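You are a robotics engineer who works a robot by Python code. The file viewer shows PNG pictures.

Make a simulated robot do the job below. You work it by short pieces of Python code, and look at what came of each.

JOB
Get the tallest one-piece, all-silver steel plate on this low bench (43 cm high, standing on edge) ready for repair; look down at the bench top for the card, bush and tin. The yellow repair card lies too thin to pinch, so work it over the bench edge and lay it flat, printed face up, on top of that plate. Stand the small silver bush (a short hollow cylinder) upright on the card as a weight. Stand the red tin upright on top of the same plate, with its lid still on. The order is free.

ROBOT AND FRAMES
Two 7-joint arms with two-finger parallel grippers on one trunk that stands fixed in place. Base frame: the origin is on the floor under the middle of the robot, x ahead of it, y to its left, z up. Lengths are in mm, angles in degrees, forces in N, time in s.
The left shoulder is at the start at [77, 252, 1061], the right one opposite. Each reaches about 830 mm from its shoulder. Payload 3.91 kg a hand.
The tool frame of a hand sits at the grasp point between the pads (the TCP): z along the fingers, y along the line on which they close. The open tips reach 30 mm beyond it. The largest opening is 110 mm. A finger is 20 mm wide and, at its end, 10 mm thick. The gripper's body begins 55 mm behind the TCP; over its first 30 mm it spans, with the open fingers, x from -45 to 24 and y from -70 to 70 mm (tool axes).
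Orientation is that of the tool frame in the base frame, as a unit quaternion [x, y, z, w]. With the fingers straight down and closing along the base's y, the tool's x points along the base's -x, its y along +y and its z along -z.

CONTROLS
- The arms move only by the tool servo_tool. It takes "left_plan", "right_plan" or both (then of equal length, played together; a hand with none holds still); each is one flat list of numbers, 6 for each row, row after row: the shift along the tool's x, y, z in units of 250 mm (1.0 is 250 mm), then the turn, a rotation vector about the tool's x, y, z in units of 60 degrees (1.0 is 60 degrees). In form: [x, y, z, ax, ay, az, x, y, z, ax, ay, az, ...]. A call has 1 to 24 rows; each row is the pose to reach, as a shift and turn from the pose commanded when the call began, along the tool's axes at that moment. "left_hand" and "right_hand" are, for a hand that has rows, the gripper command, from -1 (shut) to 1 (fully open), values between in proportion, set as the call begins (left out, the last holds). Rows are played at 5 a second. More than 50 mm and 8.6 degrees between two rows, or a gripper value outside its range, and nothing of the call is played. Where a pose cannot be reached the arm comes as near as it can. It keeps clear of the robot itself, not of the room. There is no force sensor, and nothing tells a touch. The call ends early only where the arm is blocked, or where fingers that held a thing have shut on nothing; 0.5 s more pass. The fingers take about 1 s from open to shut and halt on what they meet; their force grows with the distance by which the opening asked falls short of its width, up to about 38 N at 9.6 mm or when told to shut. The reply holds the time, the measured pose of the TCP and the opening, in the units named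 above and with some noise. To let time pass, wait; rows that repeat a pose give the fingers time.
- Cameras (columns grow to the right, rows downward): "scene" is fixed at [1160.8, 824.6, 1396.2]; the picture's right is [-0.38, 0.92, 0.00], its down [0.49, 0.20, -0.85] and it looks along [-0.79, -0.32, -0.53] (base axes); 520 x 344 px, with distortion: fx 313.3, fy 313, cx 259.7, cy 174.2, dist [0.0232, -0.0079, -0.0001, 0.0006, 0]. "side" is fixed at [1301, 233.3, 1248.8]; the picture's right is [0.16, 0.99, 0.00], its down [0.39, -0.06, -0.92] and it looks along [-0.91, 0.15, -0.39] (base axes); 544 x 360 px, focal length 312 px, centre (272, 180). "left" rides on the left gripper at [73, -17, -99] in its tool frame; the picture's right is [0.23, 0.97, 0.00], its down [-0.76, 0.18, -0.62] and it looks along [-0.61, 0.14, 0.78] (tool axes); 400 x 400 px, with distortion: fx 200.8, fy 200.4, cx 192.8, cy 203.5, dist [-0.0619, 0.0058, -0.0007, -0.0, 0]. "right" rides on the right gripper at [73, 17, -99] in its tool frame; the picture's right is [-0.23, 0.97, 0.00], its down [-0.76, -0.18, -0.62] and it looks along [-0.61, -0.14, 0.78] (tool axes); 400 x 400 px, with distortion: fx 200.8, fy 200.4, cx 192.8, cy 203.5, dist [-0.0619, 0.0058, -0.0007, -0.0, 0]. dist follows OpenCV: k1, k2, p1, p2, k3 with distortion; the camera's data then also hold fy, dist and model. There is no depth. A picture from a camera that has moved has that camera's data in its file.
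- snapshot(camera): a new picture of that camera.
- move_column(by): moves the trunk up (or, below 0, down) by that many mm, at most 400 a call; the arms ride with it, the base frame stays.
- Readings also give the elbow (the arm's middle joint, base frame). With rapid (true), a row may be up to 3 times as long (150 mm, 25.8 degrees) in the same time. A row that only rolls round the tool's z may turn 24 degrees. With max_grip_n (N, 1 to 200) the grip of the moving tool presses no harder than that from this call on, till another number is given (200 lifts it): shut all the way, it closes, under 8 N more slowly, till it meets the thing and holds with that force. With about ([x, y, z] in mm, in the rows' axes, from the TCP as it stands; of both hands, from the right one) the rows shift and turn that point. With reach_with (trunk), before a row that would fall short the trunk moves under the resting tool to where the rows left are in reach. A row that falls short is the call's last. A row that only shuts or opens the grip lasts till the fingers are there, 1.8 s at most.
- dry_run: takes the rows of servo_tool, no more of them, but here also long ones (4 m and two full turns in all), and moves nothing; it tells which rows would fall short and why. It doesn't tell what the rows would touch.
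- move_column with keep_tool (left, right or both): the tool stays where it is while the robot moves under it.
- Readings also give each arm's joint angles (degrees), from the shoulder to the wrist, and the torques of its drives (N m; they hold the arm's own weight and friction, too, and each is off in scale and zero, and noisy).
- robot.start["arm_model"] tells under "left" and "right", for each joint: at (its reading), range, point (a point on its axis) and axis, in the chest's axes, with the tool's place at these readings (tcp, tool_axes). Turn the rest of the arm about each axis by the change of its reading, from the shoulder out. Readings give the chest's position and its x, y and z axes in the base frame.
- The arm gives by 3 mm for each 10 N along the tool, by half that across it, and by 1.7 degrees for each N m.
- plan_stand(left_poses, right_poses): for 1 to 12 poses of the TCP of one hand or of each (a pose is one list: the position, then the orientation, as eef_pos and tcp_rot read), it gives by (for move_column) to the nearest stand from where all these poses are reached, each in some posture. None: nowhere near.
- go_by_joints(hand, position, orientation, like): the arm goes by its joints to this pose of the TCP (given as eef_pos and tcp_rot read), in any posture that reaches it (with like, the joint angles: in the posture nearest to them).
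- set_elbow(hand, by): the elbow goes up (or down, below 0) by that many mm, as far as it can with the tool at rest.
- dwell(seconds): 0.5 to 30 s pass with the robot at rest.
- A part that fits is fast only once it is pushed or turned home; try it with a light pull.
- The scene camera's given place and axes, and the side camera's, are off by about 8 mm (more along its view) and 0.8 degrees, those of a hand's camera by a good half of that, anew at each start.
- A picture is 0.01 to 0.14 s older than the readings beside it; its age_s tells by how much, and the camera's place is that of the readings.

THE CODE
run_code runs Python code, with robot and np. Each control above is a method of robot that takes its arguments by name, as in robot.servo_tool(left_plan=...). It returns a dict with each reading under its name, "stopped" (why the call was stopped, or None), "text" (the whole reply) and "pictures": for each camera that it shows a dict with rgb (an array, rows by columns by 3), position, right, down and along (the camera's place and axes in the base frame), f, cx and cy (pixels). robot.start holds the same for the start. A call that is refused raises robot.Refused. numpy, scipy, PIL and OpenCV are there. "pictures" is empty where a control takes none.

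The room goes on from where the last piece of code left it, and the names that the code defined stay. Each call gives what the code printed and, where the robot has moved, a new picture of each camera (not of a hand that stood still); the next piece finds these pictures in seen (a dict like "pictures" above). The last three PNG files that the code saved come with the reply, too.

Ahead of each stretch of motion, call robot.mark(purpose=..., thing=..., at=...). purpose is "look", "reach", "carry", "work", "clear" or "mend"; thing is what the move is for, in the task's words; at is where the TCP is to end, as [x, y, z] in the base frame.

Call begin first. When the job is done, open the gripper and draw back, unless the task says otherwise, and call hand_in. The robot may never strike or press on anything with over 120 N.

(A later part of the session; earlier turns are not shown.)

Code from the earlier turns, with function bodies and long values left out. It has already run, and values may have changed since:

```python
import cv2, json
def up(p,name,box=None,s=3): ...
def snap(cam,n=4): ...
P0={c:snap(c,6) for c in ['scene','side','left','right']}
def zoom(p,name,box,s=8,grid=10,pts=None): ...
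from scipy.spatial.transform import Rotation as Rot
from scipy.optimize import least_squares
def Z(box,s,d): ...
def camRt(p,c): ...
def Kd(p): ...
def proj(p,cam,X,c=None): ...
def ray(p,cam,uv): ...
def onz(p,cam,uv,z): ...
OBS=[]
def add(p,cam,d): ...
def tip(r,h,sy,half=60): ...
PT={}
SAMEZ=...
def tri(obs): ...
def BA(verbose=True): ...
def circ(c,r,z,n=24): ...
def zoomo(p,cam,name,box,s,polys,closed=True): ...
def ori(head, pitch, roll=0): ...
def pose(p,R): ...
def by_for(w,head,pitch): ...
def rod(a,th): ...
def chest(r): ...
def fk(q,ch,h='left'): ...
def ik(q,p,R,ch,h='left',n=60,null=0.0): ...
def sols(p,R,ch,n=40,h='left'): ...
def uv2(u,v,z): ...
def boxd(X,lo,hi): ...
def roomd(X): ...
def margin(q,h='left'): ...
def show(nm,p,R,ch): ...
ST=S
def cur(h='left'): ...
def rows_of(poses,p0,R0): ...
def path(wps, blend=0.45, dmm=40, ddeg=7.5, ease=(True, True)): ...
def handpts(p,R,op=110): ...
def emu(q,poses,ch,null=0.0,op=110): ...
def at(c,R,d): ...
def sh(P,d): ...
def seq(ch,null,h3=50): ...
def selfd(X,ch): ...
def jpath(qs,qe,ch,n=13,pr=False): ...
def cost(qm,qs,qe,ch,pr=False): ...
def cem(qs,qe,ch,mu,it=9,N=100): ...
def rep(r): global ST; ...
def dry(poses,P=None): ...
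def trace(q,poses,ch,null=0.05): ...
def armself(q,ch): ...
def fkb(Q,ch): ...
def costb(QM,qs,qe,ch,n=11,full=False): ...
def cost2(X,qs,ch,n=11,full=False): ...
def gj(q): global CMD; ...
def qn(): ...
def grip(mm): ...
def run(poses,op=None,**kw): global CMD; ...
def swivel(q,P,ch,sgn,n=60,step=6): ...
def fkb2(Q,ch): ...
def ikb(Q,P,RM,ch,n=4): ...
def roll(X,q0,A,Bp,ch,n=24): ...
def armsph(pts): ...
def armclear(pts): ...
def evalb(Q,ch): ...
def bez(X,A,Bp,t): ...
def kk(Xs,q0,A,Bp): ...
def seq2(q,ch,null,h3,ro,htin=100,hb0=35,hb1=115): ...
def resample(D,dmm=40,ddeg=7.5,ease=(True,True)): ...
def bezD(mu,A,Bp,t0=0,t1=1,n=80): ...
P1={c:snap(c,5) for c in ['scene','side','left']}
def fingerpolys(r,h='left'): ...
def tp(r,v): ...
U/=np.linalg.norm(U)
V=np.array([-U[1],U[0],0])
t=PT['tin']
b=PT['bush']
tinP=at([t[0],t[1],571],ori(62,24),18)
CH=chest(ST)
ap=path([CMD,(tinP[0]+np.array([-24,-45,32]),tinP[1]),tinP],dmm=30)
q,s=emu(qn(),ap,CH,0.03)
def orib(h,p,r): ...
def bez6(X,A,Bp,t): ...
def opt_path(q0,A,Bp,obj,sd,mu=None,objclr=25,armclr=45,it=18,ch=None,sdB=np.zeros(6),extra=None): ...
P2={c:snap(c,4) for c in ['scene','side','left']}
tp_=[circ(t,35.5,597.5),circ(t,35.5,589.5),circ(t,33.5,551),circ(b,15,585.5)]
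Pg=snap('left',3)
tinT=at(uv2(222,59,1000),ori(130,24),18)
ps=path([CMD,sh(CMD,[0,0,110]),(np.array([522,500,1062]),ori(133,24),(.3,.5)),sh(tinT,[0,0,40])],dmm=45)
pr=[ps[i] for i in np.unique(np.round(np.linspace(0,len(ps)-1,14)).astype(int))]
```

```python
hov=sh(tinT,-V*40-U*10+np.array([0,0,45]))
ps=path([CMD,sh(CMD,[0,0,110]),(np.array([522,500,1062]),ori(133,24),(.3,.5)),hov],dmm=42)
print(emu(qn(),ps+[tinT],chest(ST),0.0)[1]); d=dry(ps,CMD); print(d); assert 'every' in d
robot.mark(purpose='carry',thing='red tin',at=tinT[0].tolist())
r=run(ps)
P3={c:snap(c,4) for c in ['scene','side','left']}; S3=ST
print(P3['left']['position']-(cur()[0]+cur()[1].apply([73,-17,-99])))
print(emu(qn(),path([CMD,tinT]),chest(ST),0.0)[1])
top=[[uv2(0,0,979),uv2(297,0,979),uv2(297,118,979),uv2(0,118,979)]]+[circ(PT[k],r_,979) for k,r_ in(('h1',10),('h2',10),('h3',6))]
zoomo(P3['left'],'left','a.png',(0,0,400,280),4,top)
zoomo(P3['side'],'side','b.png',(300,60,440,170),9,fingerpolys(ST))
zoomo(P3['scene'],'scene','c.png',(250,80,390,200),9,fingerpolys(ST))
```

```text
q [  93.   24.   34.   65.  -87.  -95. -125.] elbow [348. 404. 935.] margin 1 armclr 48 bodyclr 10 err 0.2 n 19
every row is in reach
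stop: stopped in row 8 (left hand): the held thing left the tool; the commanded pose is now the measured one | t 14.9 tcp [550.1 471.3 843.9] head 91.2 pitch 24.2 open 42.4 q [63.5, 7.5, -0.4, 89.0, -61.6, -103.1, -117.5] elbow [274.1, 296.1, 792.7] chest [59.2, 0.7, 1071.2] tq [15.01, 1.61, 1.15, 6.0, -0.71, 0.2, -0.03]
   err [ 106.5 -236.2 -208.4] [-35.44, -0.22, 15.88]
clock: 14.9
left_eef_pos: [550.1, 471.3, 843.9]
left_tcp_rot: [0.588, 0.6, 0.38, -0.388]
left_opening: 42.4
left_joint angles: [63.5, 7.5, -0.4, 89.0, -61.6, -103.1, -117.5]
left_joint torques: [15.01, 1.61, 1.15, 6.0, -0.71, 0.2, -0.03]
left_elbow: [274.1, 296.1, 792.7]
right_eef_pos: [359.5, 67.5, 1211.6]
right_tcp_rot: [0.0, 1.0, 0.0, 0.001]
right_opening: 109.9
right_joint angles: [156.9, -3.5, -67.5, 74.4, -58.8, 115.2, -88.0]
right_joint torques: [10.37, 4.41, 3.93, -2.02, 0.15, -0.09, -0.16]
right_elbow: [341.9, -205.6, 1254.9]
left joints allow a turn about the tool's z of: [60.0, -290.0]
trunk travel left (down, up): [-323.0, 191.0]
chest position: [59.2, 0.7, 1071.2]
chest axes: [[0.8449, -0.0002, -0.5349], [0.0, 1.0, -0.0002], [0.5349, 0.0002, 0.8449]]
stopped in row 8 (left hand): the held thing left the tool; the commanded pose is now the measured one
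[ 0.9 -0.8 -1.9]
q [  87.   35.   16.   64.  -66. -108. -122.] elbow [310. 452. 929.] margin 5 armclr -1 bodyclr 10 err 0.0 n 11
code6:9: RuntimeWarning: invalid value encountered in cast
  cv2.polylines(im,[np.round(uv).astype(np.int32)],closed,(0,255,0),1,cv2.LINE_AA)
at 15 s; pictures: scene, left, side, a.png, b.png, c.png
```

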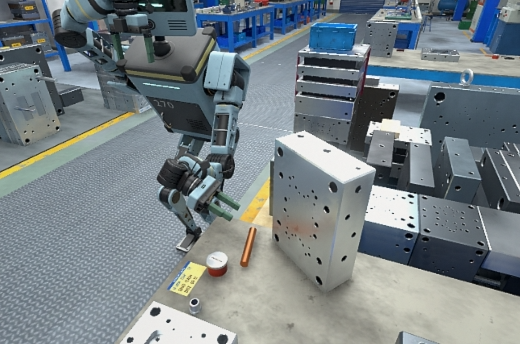

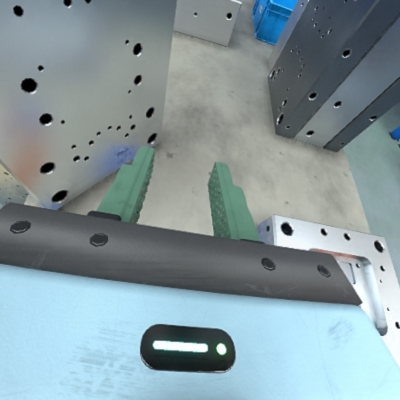

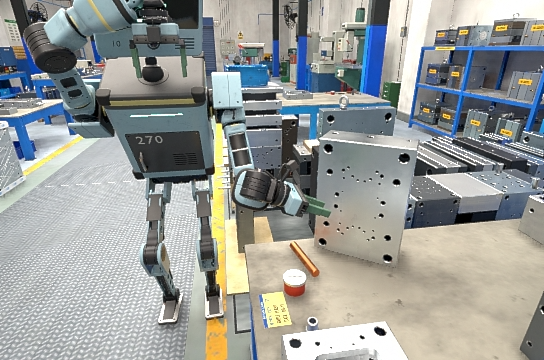

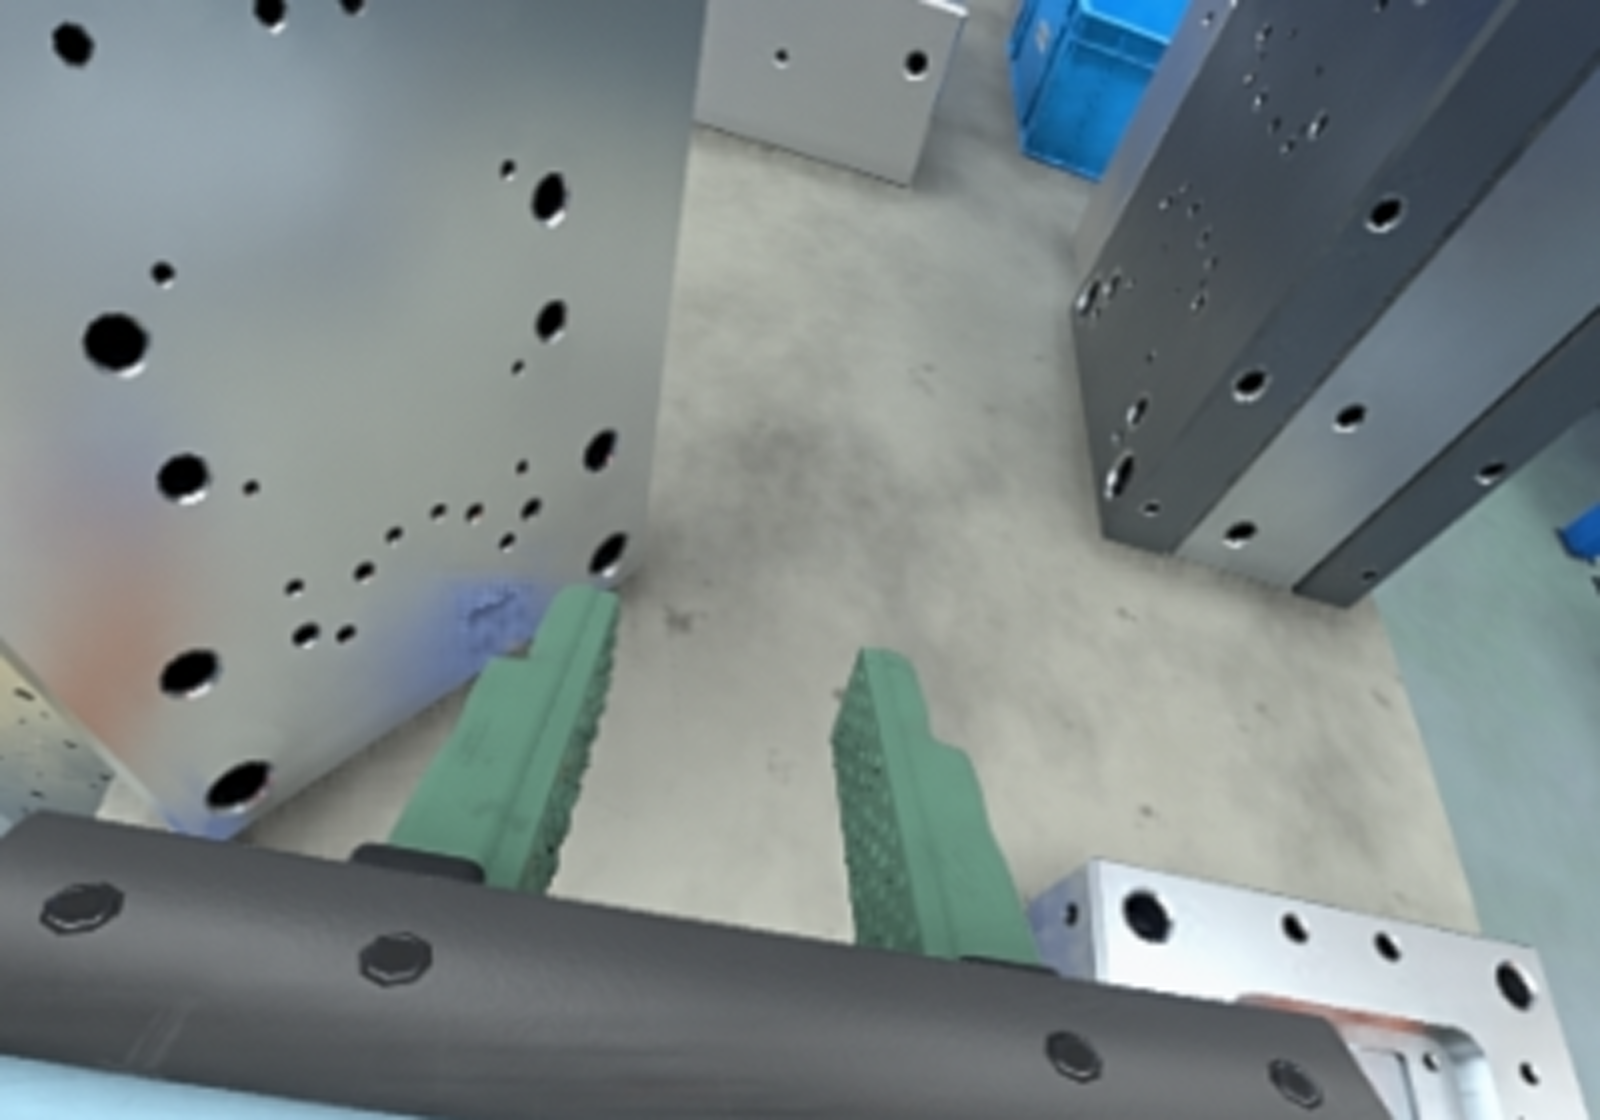

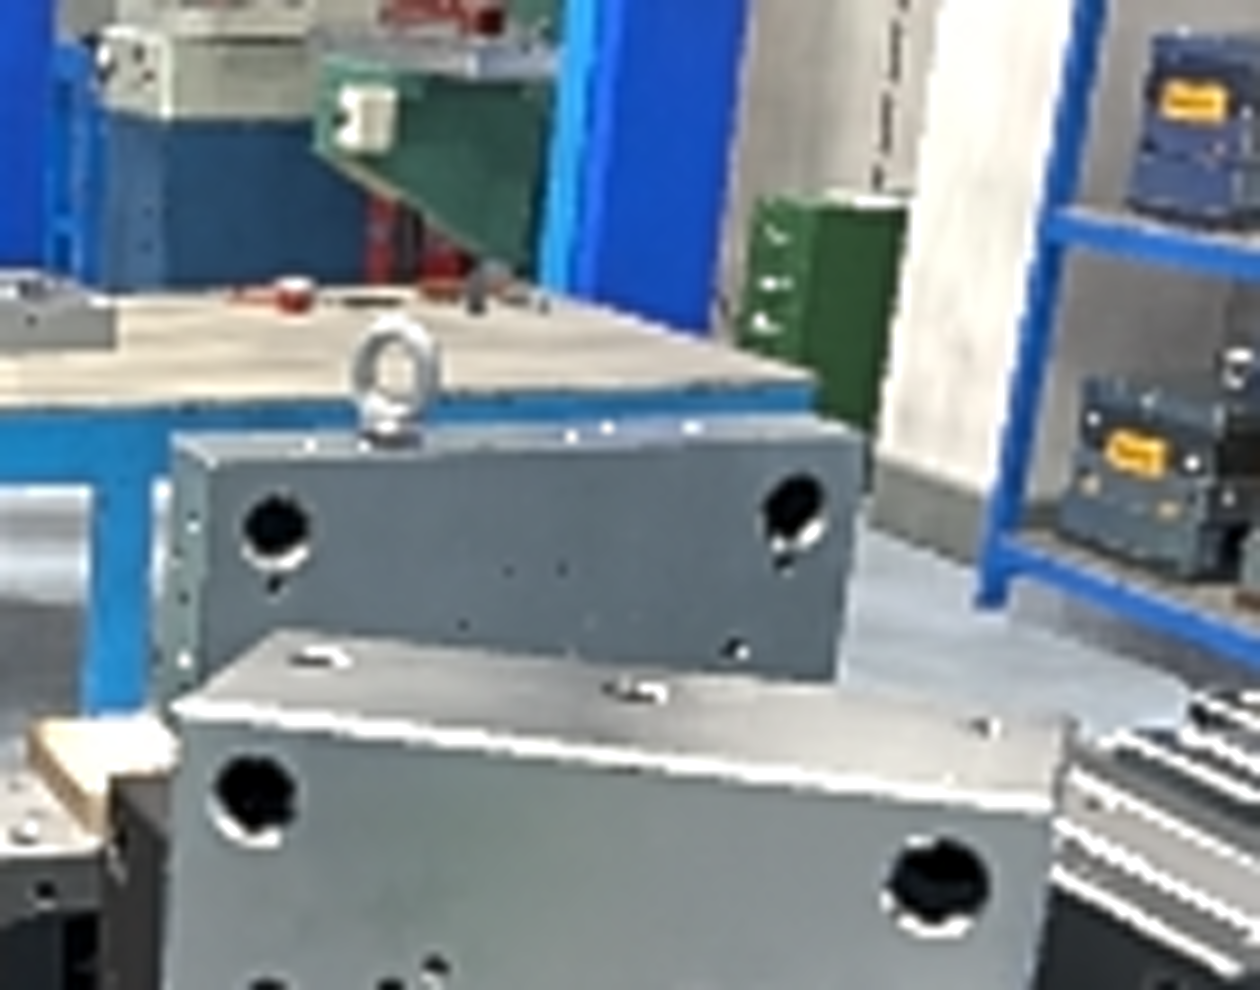

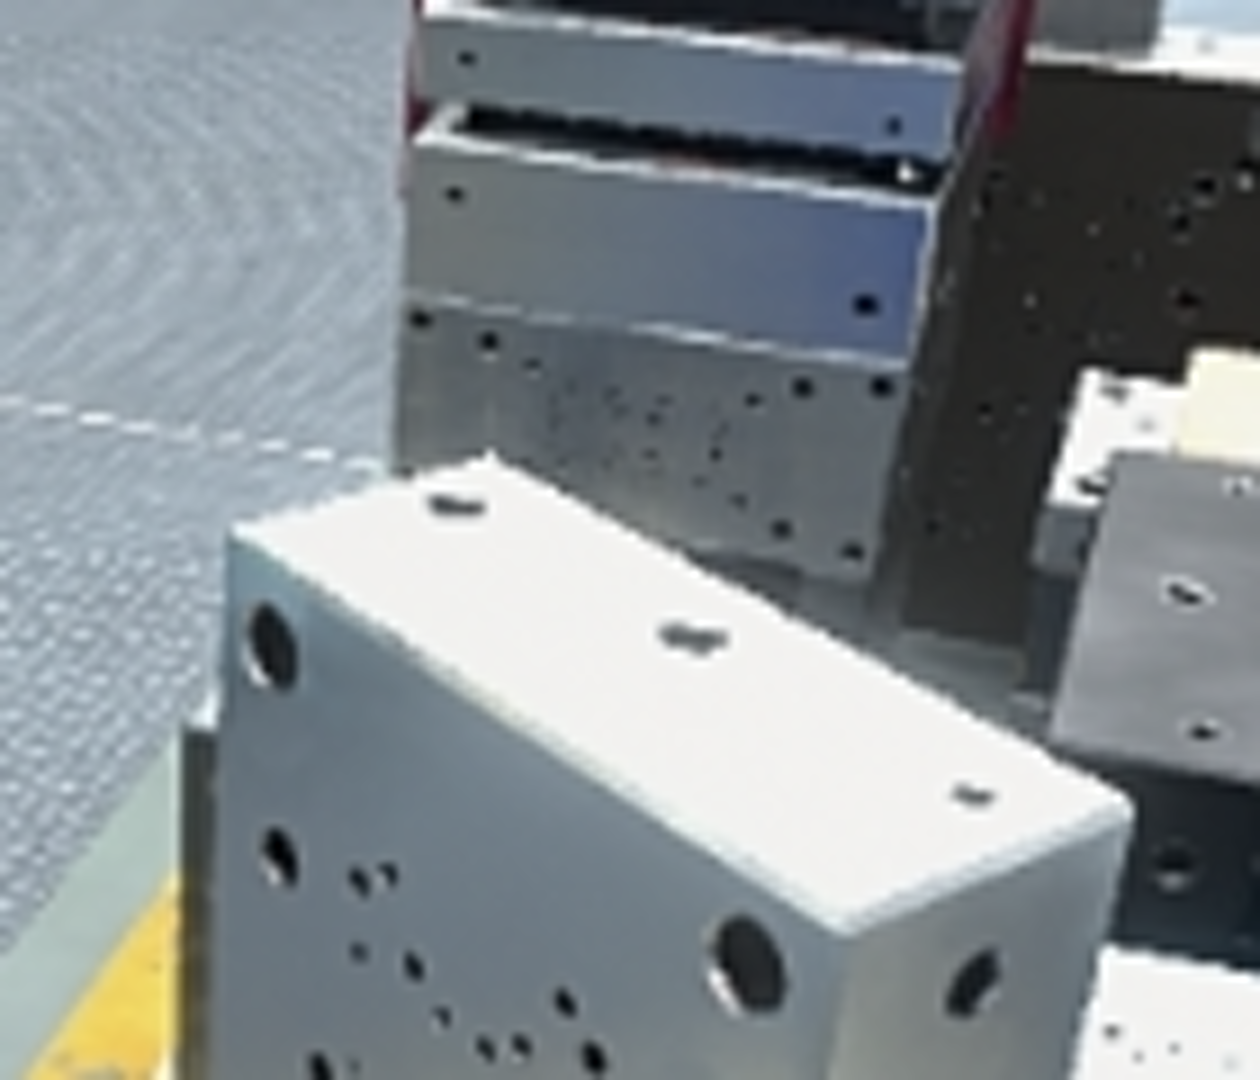

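```python
old=[[PT[k] for k in 'ABCD'],circ(t,35.5,597.5),circ(b,15,585.5)]
zoom(P3['scene'],'a.png',(155,220,265,320),12,pts=proj(P3['scene'],'scene',np.array([PT[k] for k in ['A','B','C','D','tin','bush']])))
zoom(P3['side'],'b.png',(240,232,340,335),12,pts=proj(P3['side'],'side',np.array([PT[k] for k in ['A','B','C','D','tin','bush']])))
P3['right']=snap('right',5)
zoom(P3['right'],'c.png',(245,20,345,165),8,pts=proj(P3['right'],'right',np.array([PT[k] for k in ['A','B','C','D','tin','bush']])))
for P_ in ps[:9]: print(P_[0])
```

```text
[570.9 448.8 599. ]
[570.9 448.8 640.5]
[568.7 451.1 681.8]
[564.9 455.1 722.9]
[560.4 459.8 763.8]
[555.5 464.9 804.6]
[550.4 470.2 844.8]
[545.3 475.6 883.8]
[540.2 480.9 922.8]
at 17 s; pictures: a.png, b.png, c.png
```

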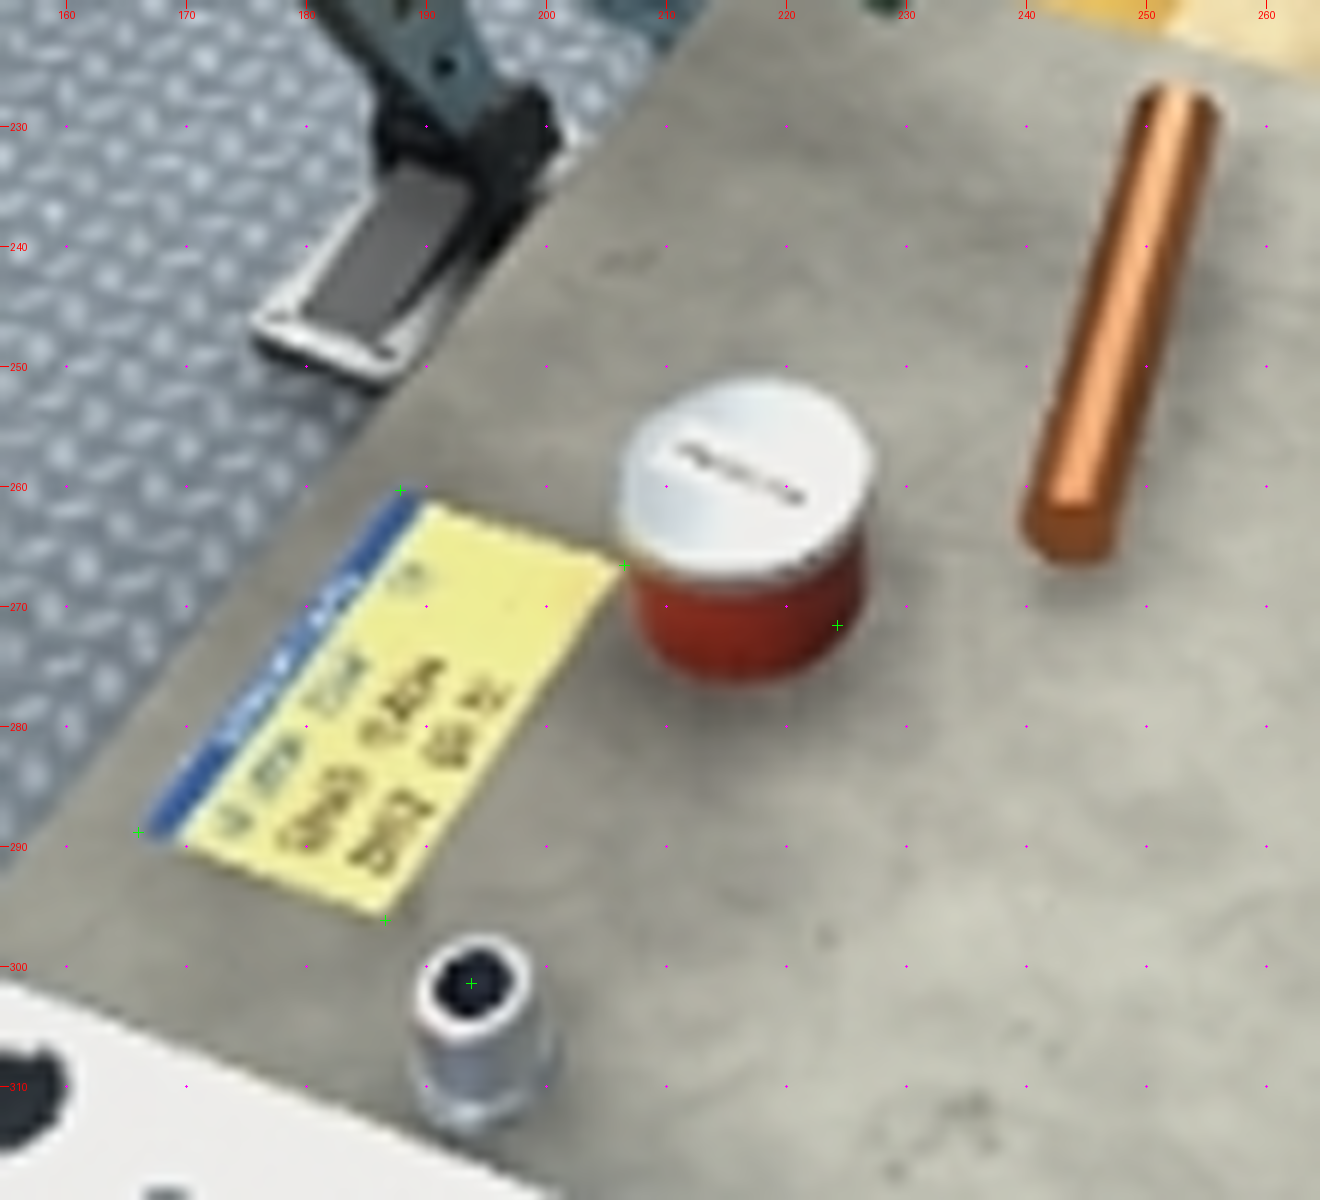

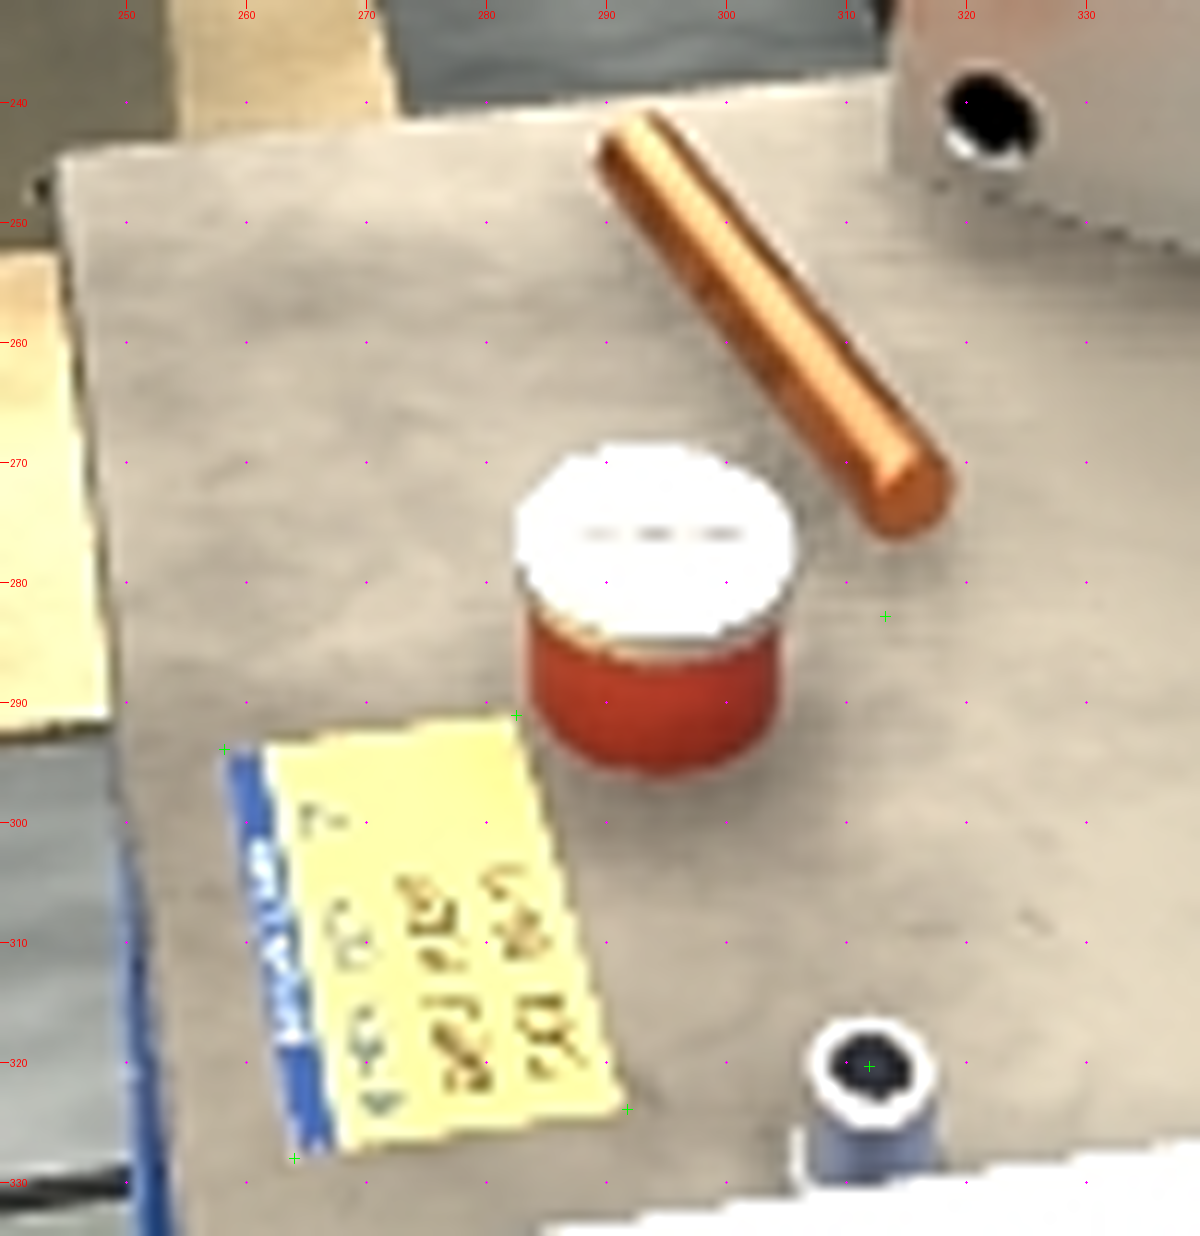

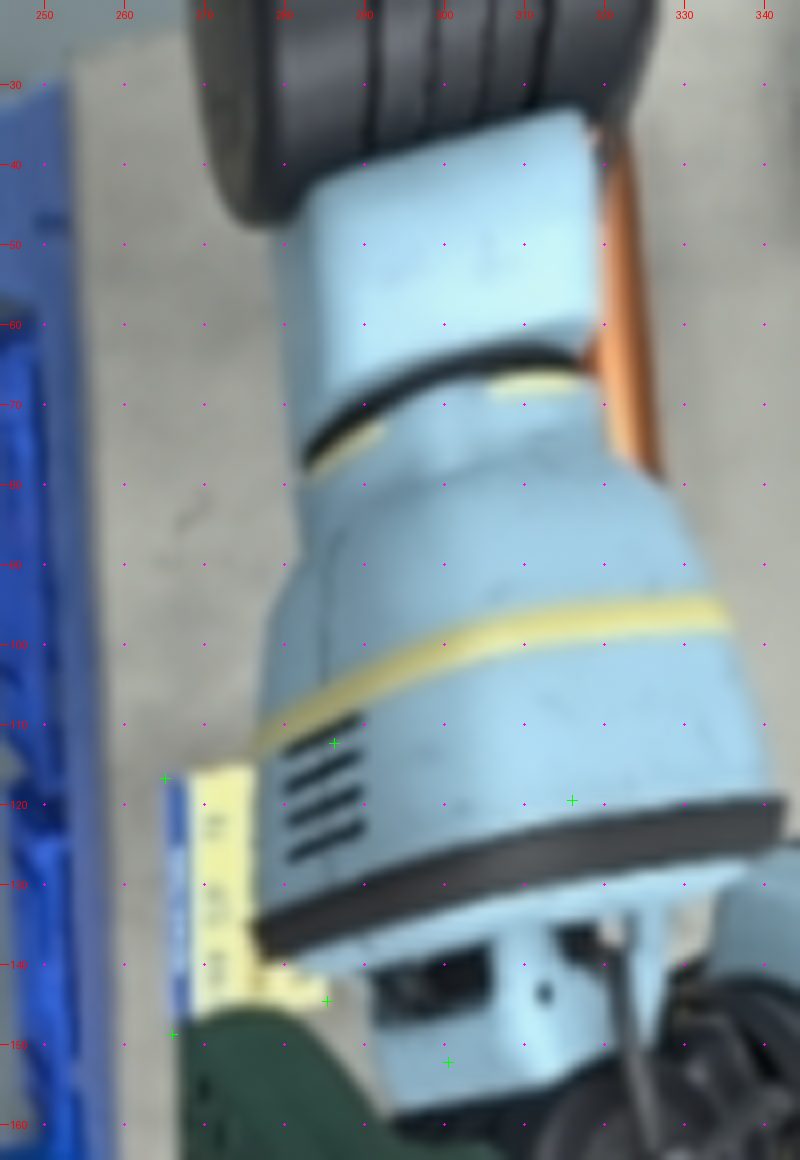

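```python
zoom(P2['left'],'a.png',(105,95,275,245),8)
zoom(Pg,'b.png',(105,95,275,245),8)
o=[(P3['scene'],'scene',Z((155,220),12,dict(a=(745,476)))['a']),(P3['side'],'side',Z((240,232),12,dict(a=(655,538)))['a'])]
print(tri(o),[onz(*k,597.5) for k in o])
o=[(k[0],k[1],k[3]) for k in OBS if k[2]=='tin' and k[1] in('scene','side')]; print(tri(o),[onz(*k,597.5) for k in o])
```

```text
[539.3 412.9 595.5] [array([541.5, 414.2, 597.5]), array([540.8, 412.3, 597.5])]
[577.5 463.3 596.2] [array([578.9, 464. , 597.5]), array([578.4, 462.8, 597.5])]
at 17 s; pictures: a.png, b.png
```

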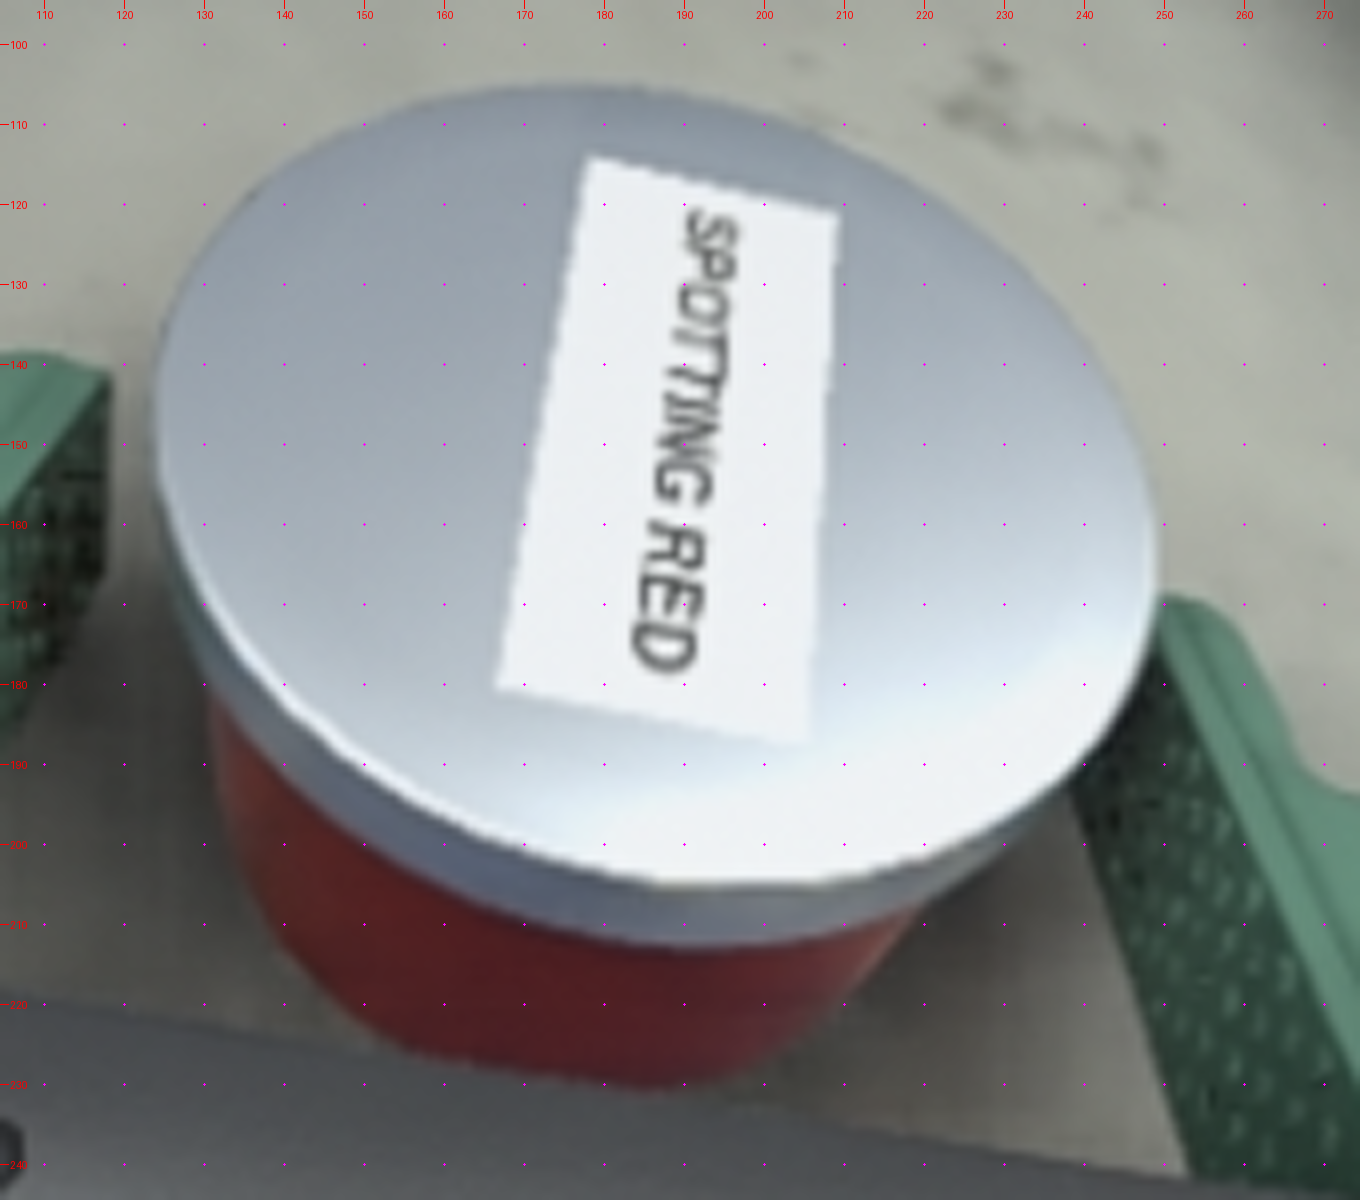

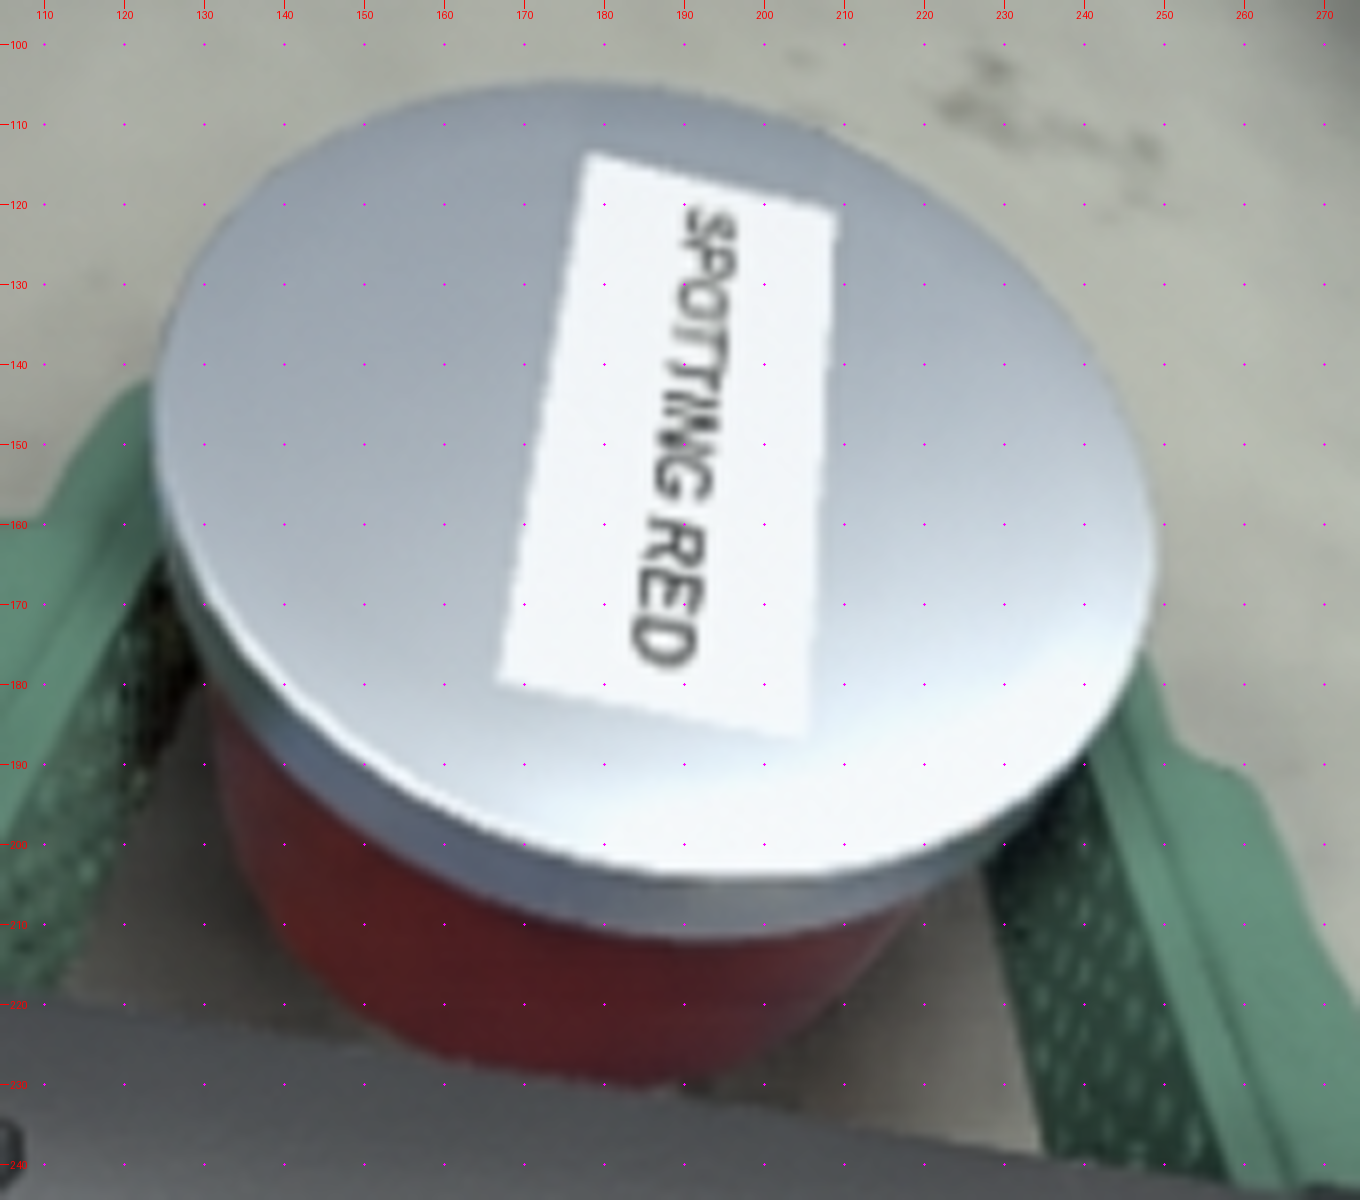

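```python
def ZL(box,s,l): return [(x/s+box[0]-.5,y/s+box[1]-.5) for x,y in l]
E=[(P2['left'],'top',ZL((105,95),8,[(570,86),(400,112),(260,190),(178,305),(154,425),(178,545),(262,676),(400,790),(560,863),(740,887),(930,858),(1075,775),(1145,650),(1157,550),(1120,400),(1020,265),(880,158),(720,100)])),
   (P2['left'],'sk',ZL((105,95),8,[(232,715),(350,838),(520,922),(690,950),(860,926),(960,880)])),
   (P2['left'],'bot',ZL((105,95),8,[(235,830),(290,940),(370,1025),(720,1080),(780,1046)])),
   (P1['left'],'top',ZL((140,120),8,[(305,104),(190,135),(124,240),(170,350),(260,412),(360,432),(480,394),(533,295),(500,195),(420,128)])),
   (P1['left'],'sk',ZL((140,120),8,[(200,410),(350,461),(450,438)])),
   (P1['left'],'bot',ZL((140,120),8,[(124,420),(170,510),(300,561),(410,528),(455,470)]))]
def rr(x):
    out=[]
    for p,k,l in E:
        z,r_={'top':(x[2],x[3]),'sk':(x[4],x[3]),'bot':(x[5],x[6])}[k]
        for uv in l: out.append((np.linalg.norm(onz(p,'left',uv,z)[:2]-x[:2])-r_)*(1 if p is P2['left'] else .5))
    return out
s=least_squares(rr,[578,463,597,36,589,551,34]); print(s.x,np.std(s.fun))
# other things on the bench, for the room model
for nm,uv in dict(m1=(1103,537),m2=(1345,607),m3=(1072,315),s1=(910,186),s2=(695,123)).items(): print(nm,onz(P3['left'],'left',(uv[0]/4-.5,uv[1]/4-.5),551))
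```

```text
[579.3 464.3 596.6  36.1 587.2 549.3  33.8] 0.31614520608184843
m1 [840.7 922.3 551. ]
m2 [1073.   924.4  551. ]
m3 [ 840.8 1236.   551. ]
s1 [ 667.  1392.9  551. ]
s2 [ 435.5 1387.1  551. ]
at 17 s; pictures: none, as the robot has not moved
```

```python
def ortho(p,cam,x0,x1,y0,y1,z,s=2):
    xs=np.arange(x0,x1,1/s);ys=np.arange(y1,y0,-1/s); X,Y=np.meshgrid(xs,ys)
    uv=proj(p,cam,np.c_[X.ravel(),Y.ravel(),np.full(X.size,z)]).astype(np.float32).reshape(X.shape+(2,))
    return cv2.remap(p['rgb'],uv[...,0],uv[...,1],cv2.INTER_CUBIC)
def hp(im):
    g=im.astype(np.float32).mean(2); return cv2.GaussianBlur(g,(0,0),2.5)-cv2.GaussianBlur(g,(0,0),12)
st=onz(P2['left'],'left',(236,111),550); st2=onz(P2['left'],'left',(162,29),550); st3=onz(P2['left'],'left',(66,14),550); st4=onz(P2['left'],'left',(143,52),550); print(st,st2,st3,st4)
for n_,c in enumerate((st,st2,st3,st4)):
    ref=hp(ortho(P1['left'],'left',c[0]-28,c[0]+28,c[1]-22,c[1]+28,550))
    add(P1['left'],'left',{'s%d'%n_:proj(P1['left'],'left',c)[0]})
    for nm,p,cam in (('P2',P2['left'],'left'),('P3',P3['left'],'left'),('P0',P0['left'],'left'),('sc',P0['scene'],'scene'),('si',P0['side'],'side')):
        im=hp(ortho(p,cam,c[0]-36,c[0]+36,c[1]-30,c[1]+36,550)); m=cv2.matchTemplate(im,ref,cv2.TM_CCOEFF_NORMED); _,v,_,l=cv2.minMaxLoc(m)
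        d=np.array([l[0]/2-8,-(l[1]/2-8),0]); print(n_,nm,round(v,2),d)
        if v>.7: add(p,cam,{'s%d'%n_:proj(p,cam,c+d)[0]})
SAMEZ[0]+=['s0','s1','s2','s3']
add(P2['left'],'left',Z((105,95),8,dict(l1=(588,155),l2=(839,213),l3=(808,744),l4=(494,687))))
add(P1['left'],'left',Z((140,120),8,dict(l1=(293,136),l2=(403,158),l3=(379,383),l4=(258,359))))
add(P2['left'],'left',Z((0,0),3,dict(bush=(1036,520))))
SAMEZ.append(['l1','l2','l3','l4'])
BA()
```

```text
[674.6 538.7 550. ] [645.8 704.5 550. ] [531.3 736.3 550. ] [604.1 648.1 550. ]
0 P2 0.89 [-1.5 -0.   0. ]
0 P3 0.26 [-8.   3.5  0. ]
0 P0 0.76 [1.  1.5 0. ]
0 sc 0.79 [0. 1. 0.]
0 si 0.75 [-1.5  1.5  0. ]
1 P2 0.98 [-1.  -0.5  0. ]
1 P3 0.43 [-1.   3.5  0. ]
1 P0 0.93 [2.5 6.5 0. ]
1 sc 0.93 [0.5 6.  0. ]
1 si 0.96 [0.  6.5 0. ]
2 P2 0.89 [ 0. -0.  0.]
2 P3 0.94 [-0.5  5.5  0. ]
2 P0 0.3 [1.5 7.  0. ]
2 sc 0.9 [-1.  8.  0.]
2 si 0.88 [-1.5  7.   0. ]
3 P2 0.95 [-0.5 -0.   0. ]
3 P3 0.64 [-1.   2.5  0. ]
3 P0 0.38 [0.5 4.  0. ]
3 sc 0.27 [-8.  8.  0.]
3 si 0.71 [0.  4.5 0. ]
scene [-1.47, -0.34, -24.29, -0.37, 0.22, 0.02]
side [-0.04, -7.13, 0.2, -0.01, -0.81, 0.18]
left [5.94, 3.34, 1.19, -0.33, 0.58, 0.04]
right [-1.33, 0.93, 0.19, -0.48, 0.05, -0.19]
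A [548.4 297.5 549. ] [1.  0.8 0.7]
B [548.6 374.7 549. ] [0.6 0.5 0.7]
C [676.1 376.8 549. ] [0.9 0.8 0.7]
D [677.5 299.3 548.8] [1.  0.9 0.7]
T1 [327.2 535.9 976.4] [0.7 0.7 0.7]
T2 [231.6 605.  976.6] [0.7 0.8 0.8]
T3 [401.1 846.5 976.5] [1.1 0.9 0.7]
T4 [498.2 778.7 976.4] [1.8 1.  0.8]
a [801.2 409.7 620.1] [0.8 0.7 0.6]
b [800.4 518.7 620. ] [0.8 0.7 0.6]
bc [275.9 272.8 548.7] [0.9 0.9 0.7]
bush [704.  425.6 584.3] [0.7 0.4 0.6]
c [815.6 437.3 620.1] [0.8 0.7 0.6]
d [815.7 490.7 620. ] [0.8 0.7 0.6]
f1 [347.4 560.9 945.1] [2.5 1.  1.2]
f2 [482.  752.7 945. ] [2.  1.  1.1]
f3 [350.5 561.6 581.1] [1.1 1.1 1.1]
f4 [484.7 751.3 580.8] [0.9 1.2 1. ]
f5 [354.9 568.9 864.2] [2.9 1.1 1.8]
f6 [477.7 743.7 865.3] [2.3 1.1 1.6]
f7 [356.6 569.  663.7] [1.2 1.  1.4]
f8 [477.3 743.4 662.1] [2.5 1.2 2.3]
h1 [279.5 606.3 978.3] [0.7 0.7 0.7]
h2 [347.6 704.3 978.5] [0.9 0.8 0.7]
h3 [417.2 803.  978.4] [1.1 0.9 0.7]
l1 [584.1 495.7 593.2] [1.2 2.2 2.1]
l2 [603.1 486.3 593.2] [1.6 2.  2.1]
l3 [579.  439.5 593.2] [1.1 1.1 2.1]
l4 [559.9 449.2 593.2] [0.7 1.3 2.1]
o1 [791.8 359.1 620. ] [0.8 0.7 0.6]
o2 [790.2 569.2 619.6] [0.8 0.7 0.6]
p1 [764.2 331.9 619.2] [1.1 0.9 1.4]
p2 [762.8 595.4 616.7] [1.  0.9 1.2]
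s0 [674.8 539.8 548.9] [0.6 0.6 0.6]
s1 [647.3 709.8 548.4] [0.7 0.9 0.6]
s2 [531.3 743.  548.3] [0.6 1.  0.6]
s3 [604.9 651.7 548.6] [0.6 1.1 0.7]
tin [578.9 463.4 596.9] [0.6 0.7 0.9]
rms 0.6407433609979293
big side T2 [-2.9  1.2]
big left k2 [0.7 2.7]
at 17 s; pictures: none, as the robot has not moved
```

```python
BZ=548.8; TZ=978.5
T1=PT['T1'].copy(); U=(PT['T4']-PT['T1']+PT['T3']-PT['T2']); U[2]=0; U/=np.linalg.norm(U); V=np.array([-U[1],U[0],0])
t=np.array([541.7,414.0,596.7])
tinP=at([t[0],t[1],569],ori(75,22),13); fw=np.array([np.cos(np.radians(75)),np.sin(np.radians(75)),0])
pre=sh(tinP,-fw*32+np.array([0,0,36]))
ps=path([CMD,sh(pre,[0,0,70]),pre],dmm=40); print(emu(qn(),ps+[tinP],chest(ST))[1]); d=dry(ps+[tinP],CMD); print(d); assert 'every' in d
robot.mark(purpose='mend',thing='red tin',at=tinP[0].tolist())
r=run(ps,92,max_grip_n=200)
P4={c:snap(c,4) for c in ['side','left']}; S4=ST
print(P4['left']['position']-(cur()[0]+cur()[1].apply([73,-17,-99])))
def tinpoly(t,z=BZ): return [circ(t,36.1,z+47.8,48),circ(t,36.1,z+38.4,48),circ(t,33.8,z+.5,48)]
zoomo(P4['left'],'left','a.png',(70,80,300,260),6,tinpoly(t)+fingerpolys(ST))
```

```text
q [ 50.   3. -11.  58. -63. -78. -79.] elbow [206. 267. 753.] margin 13 armclr 48 bodyclr 3 err 0.3 n 10
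every row is in reach
stop: None | t 18.7 tcp [530.3 370.4 610.7] head 74.9 pitch 22.1 open 91.9 q [46.2, -0.6, -8.8, 69.9, -67.1, -81.7, -86.7] elbow [186.0, 244.4, 745.1] chest [59.3, 0.4, 1071.3] tq [11.53, -1.28, 0.65, 6.91, -0.82, -0.25, -0.09]
   err [ 0.  -1.   0.8] [-0.08, -0.11, 0.13]
[-0.3  0.1 -1.3]
at 19 s; pictures: scene, left, side, a.png
```

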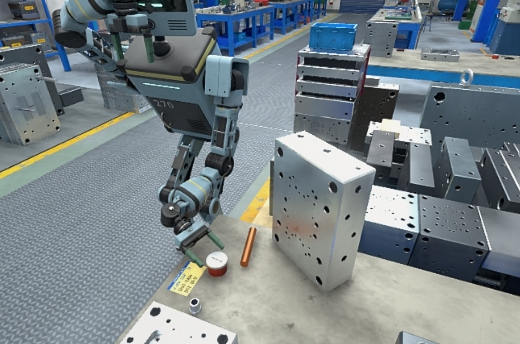

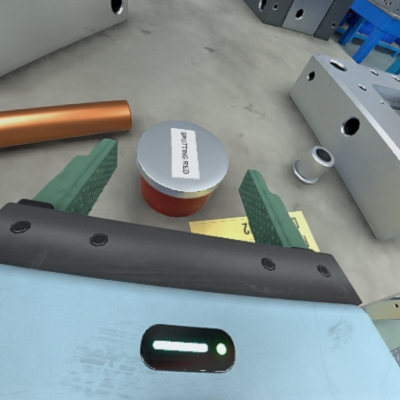

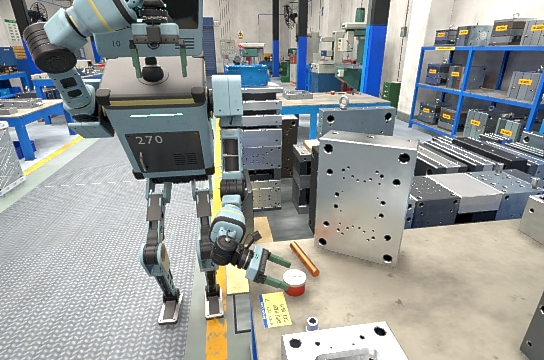

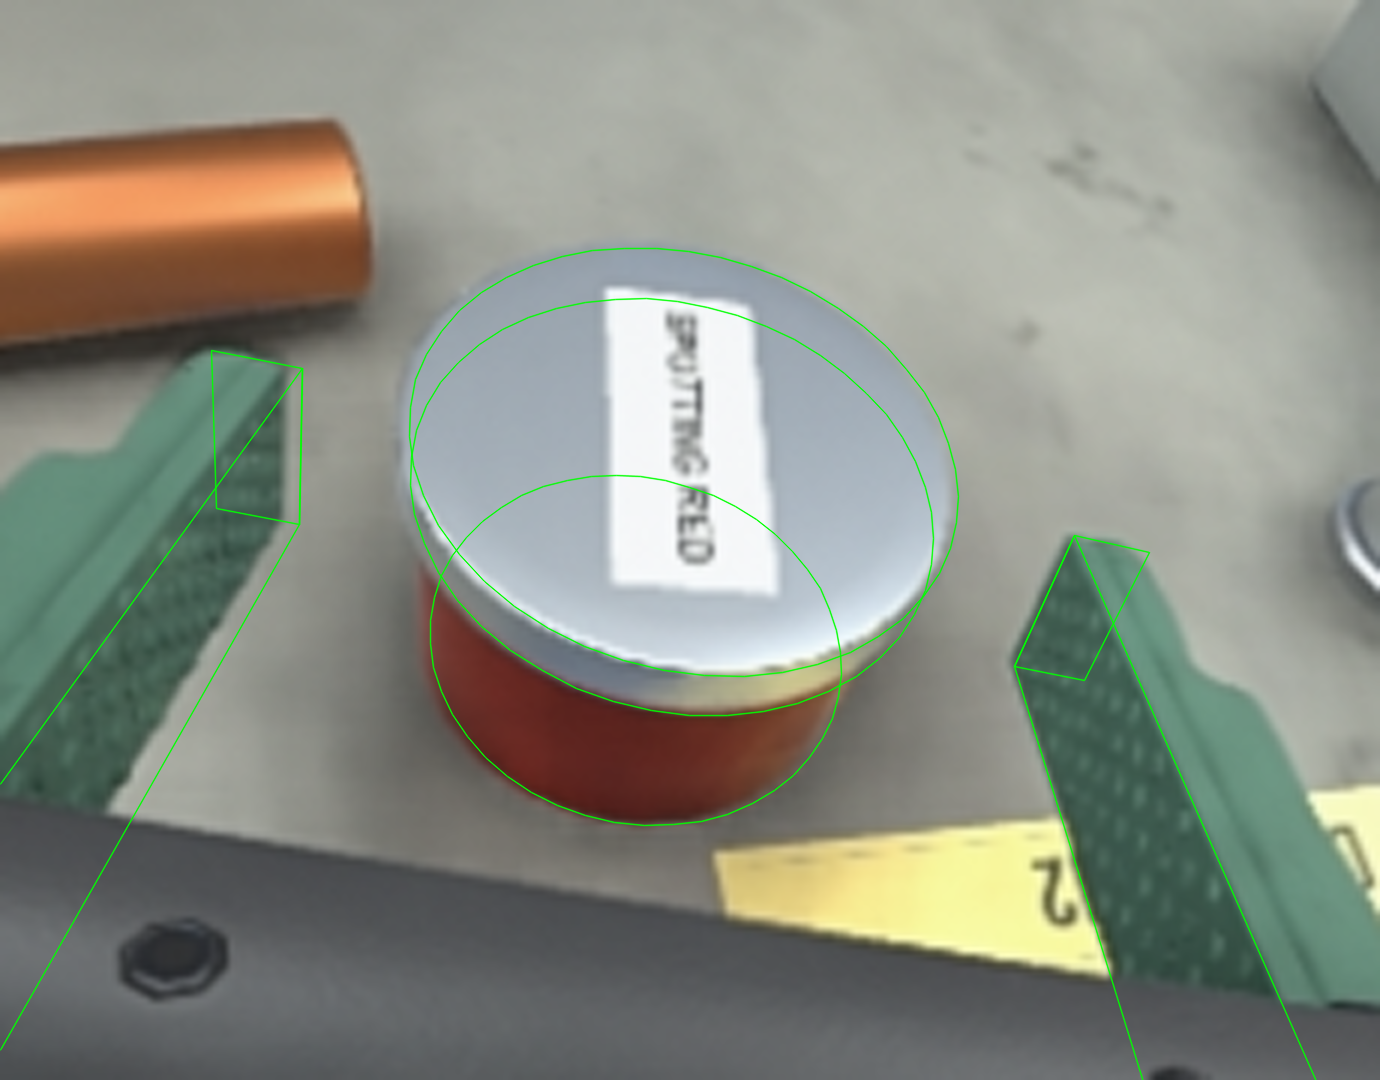

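```python
t=np.array([541.2,414.9,596.7])
tinP=at([t[0],t[1]+.7,568.2],ori(75,22),13)
r=run(path([CMD,tinP],dmm=28))
tq0=np.array(ST['left_joint torques'])
r=run([CMD],0); Sg=ST
Pg=snap('left',3)
print(Pg['position']-(cur()[0]+cur()[1].apply([73,-17,-99])))
zoomo(Pg,'left','a.png',(70,80,300,260),6,tinpoly(t)+fingerpolys(ST))
zoomo(snap('side',4),'side','b.png',(255,245,335,320),12,[])
```

```text
stop: None | t 19.8 tcp [538.7 403.8 573.5] head 75.2 pitch 22.0 open 91.9 q [49.8, 2.0, -7.7, 58.1, -66.1, -76.1, -79.6] elbow [204.0, 258.1, 751.9] chest [59.3, 0.4, 1071.3] tq [11.31, -0.65, 0.65, 6.19, -0.86, -0.34, 0.01]
   err [ 0.6 -0.2  0.4] [0.16, 0.02, 0.1]
stop: None | t 20.9 tcp [538.4 403.5 573.2] head 75.1 pitch 22.0 open 66.3 q [49.7, 2.0, -7.7, 58.2, -66.1, -76.1, -79.5] elbow [204.0, 258.1, 751.9] chest [59.3, 0.4, 1071.3] tq [11.79, -0.07, 0.75, 6.47, -0.84, -0.4, -0.06]
   err [ 0.3 -0.5  0.1] [0.09, -0.04, 0.05]
[-0.2  0.  -0.4]
at 21 s; pictures: scene, left, side, a.png, b.png
```

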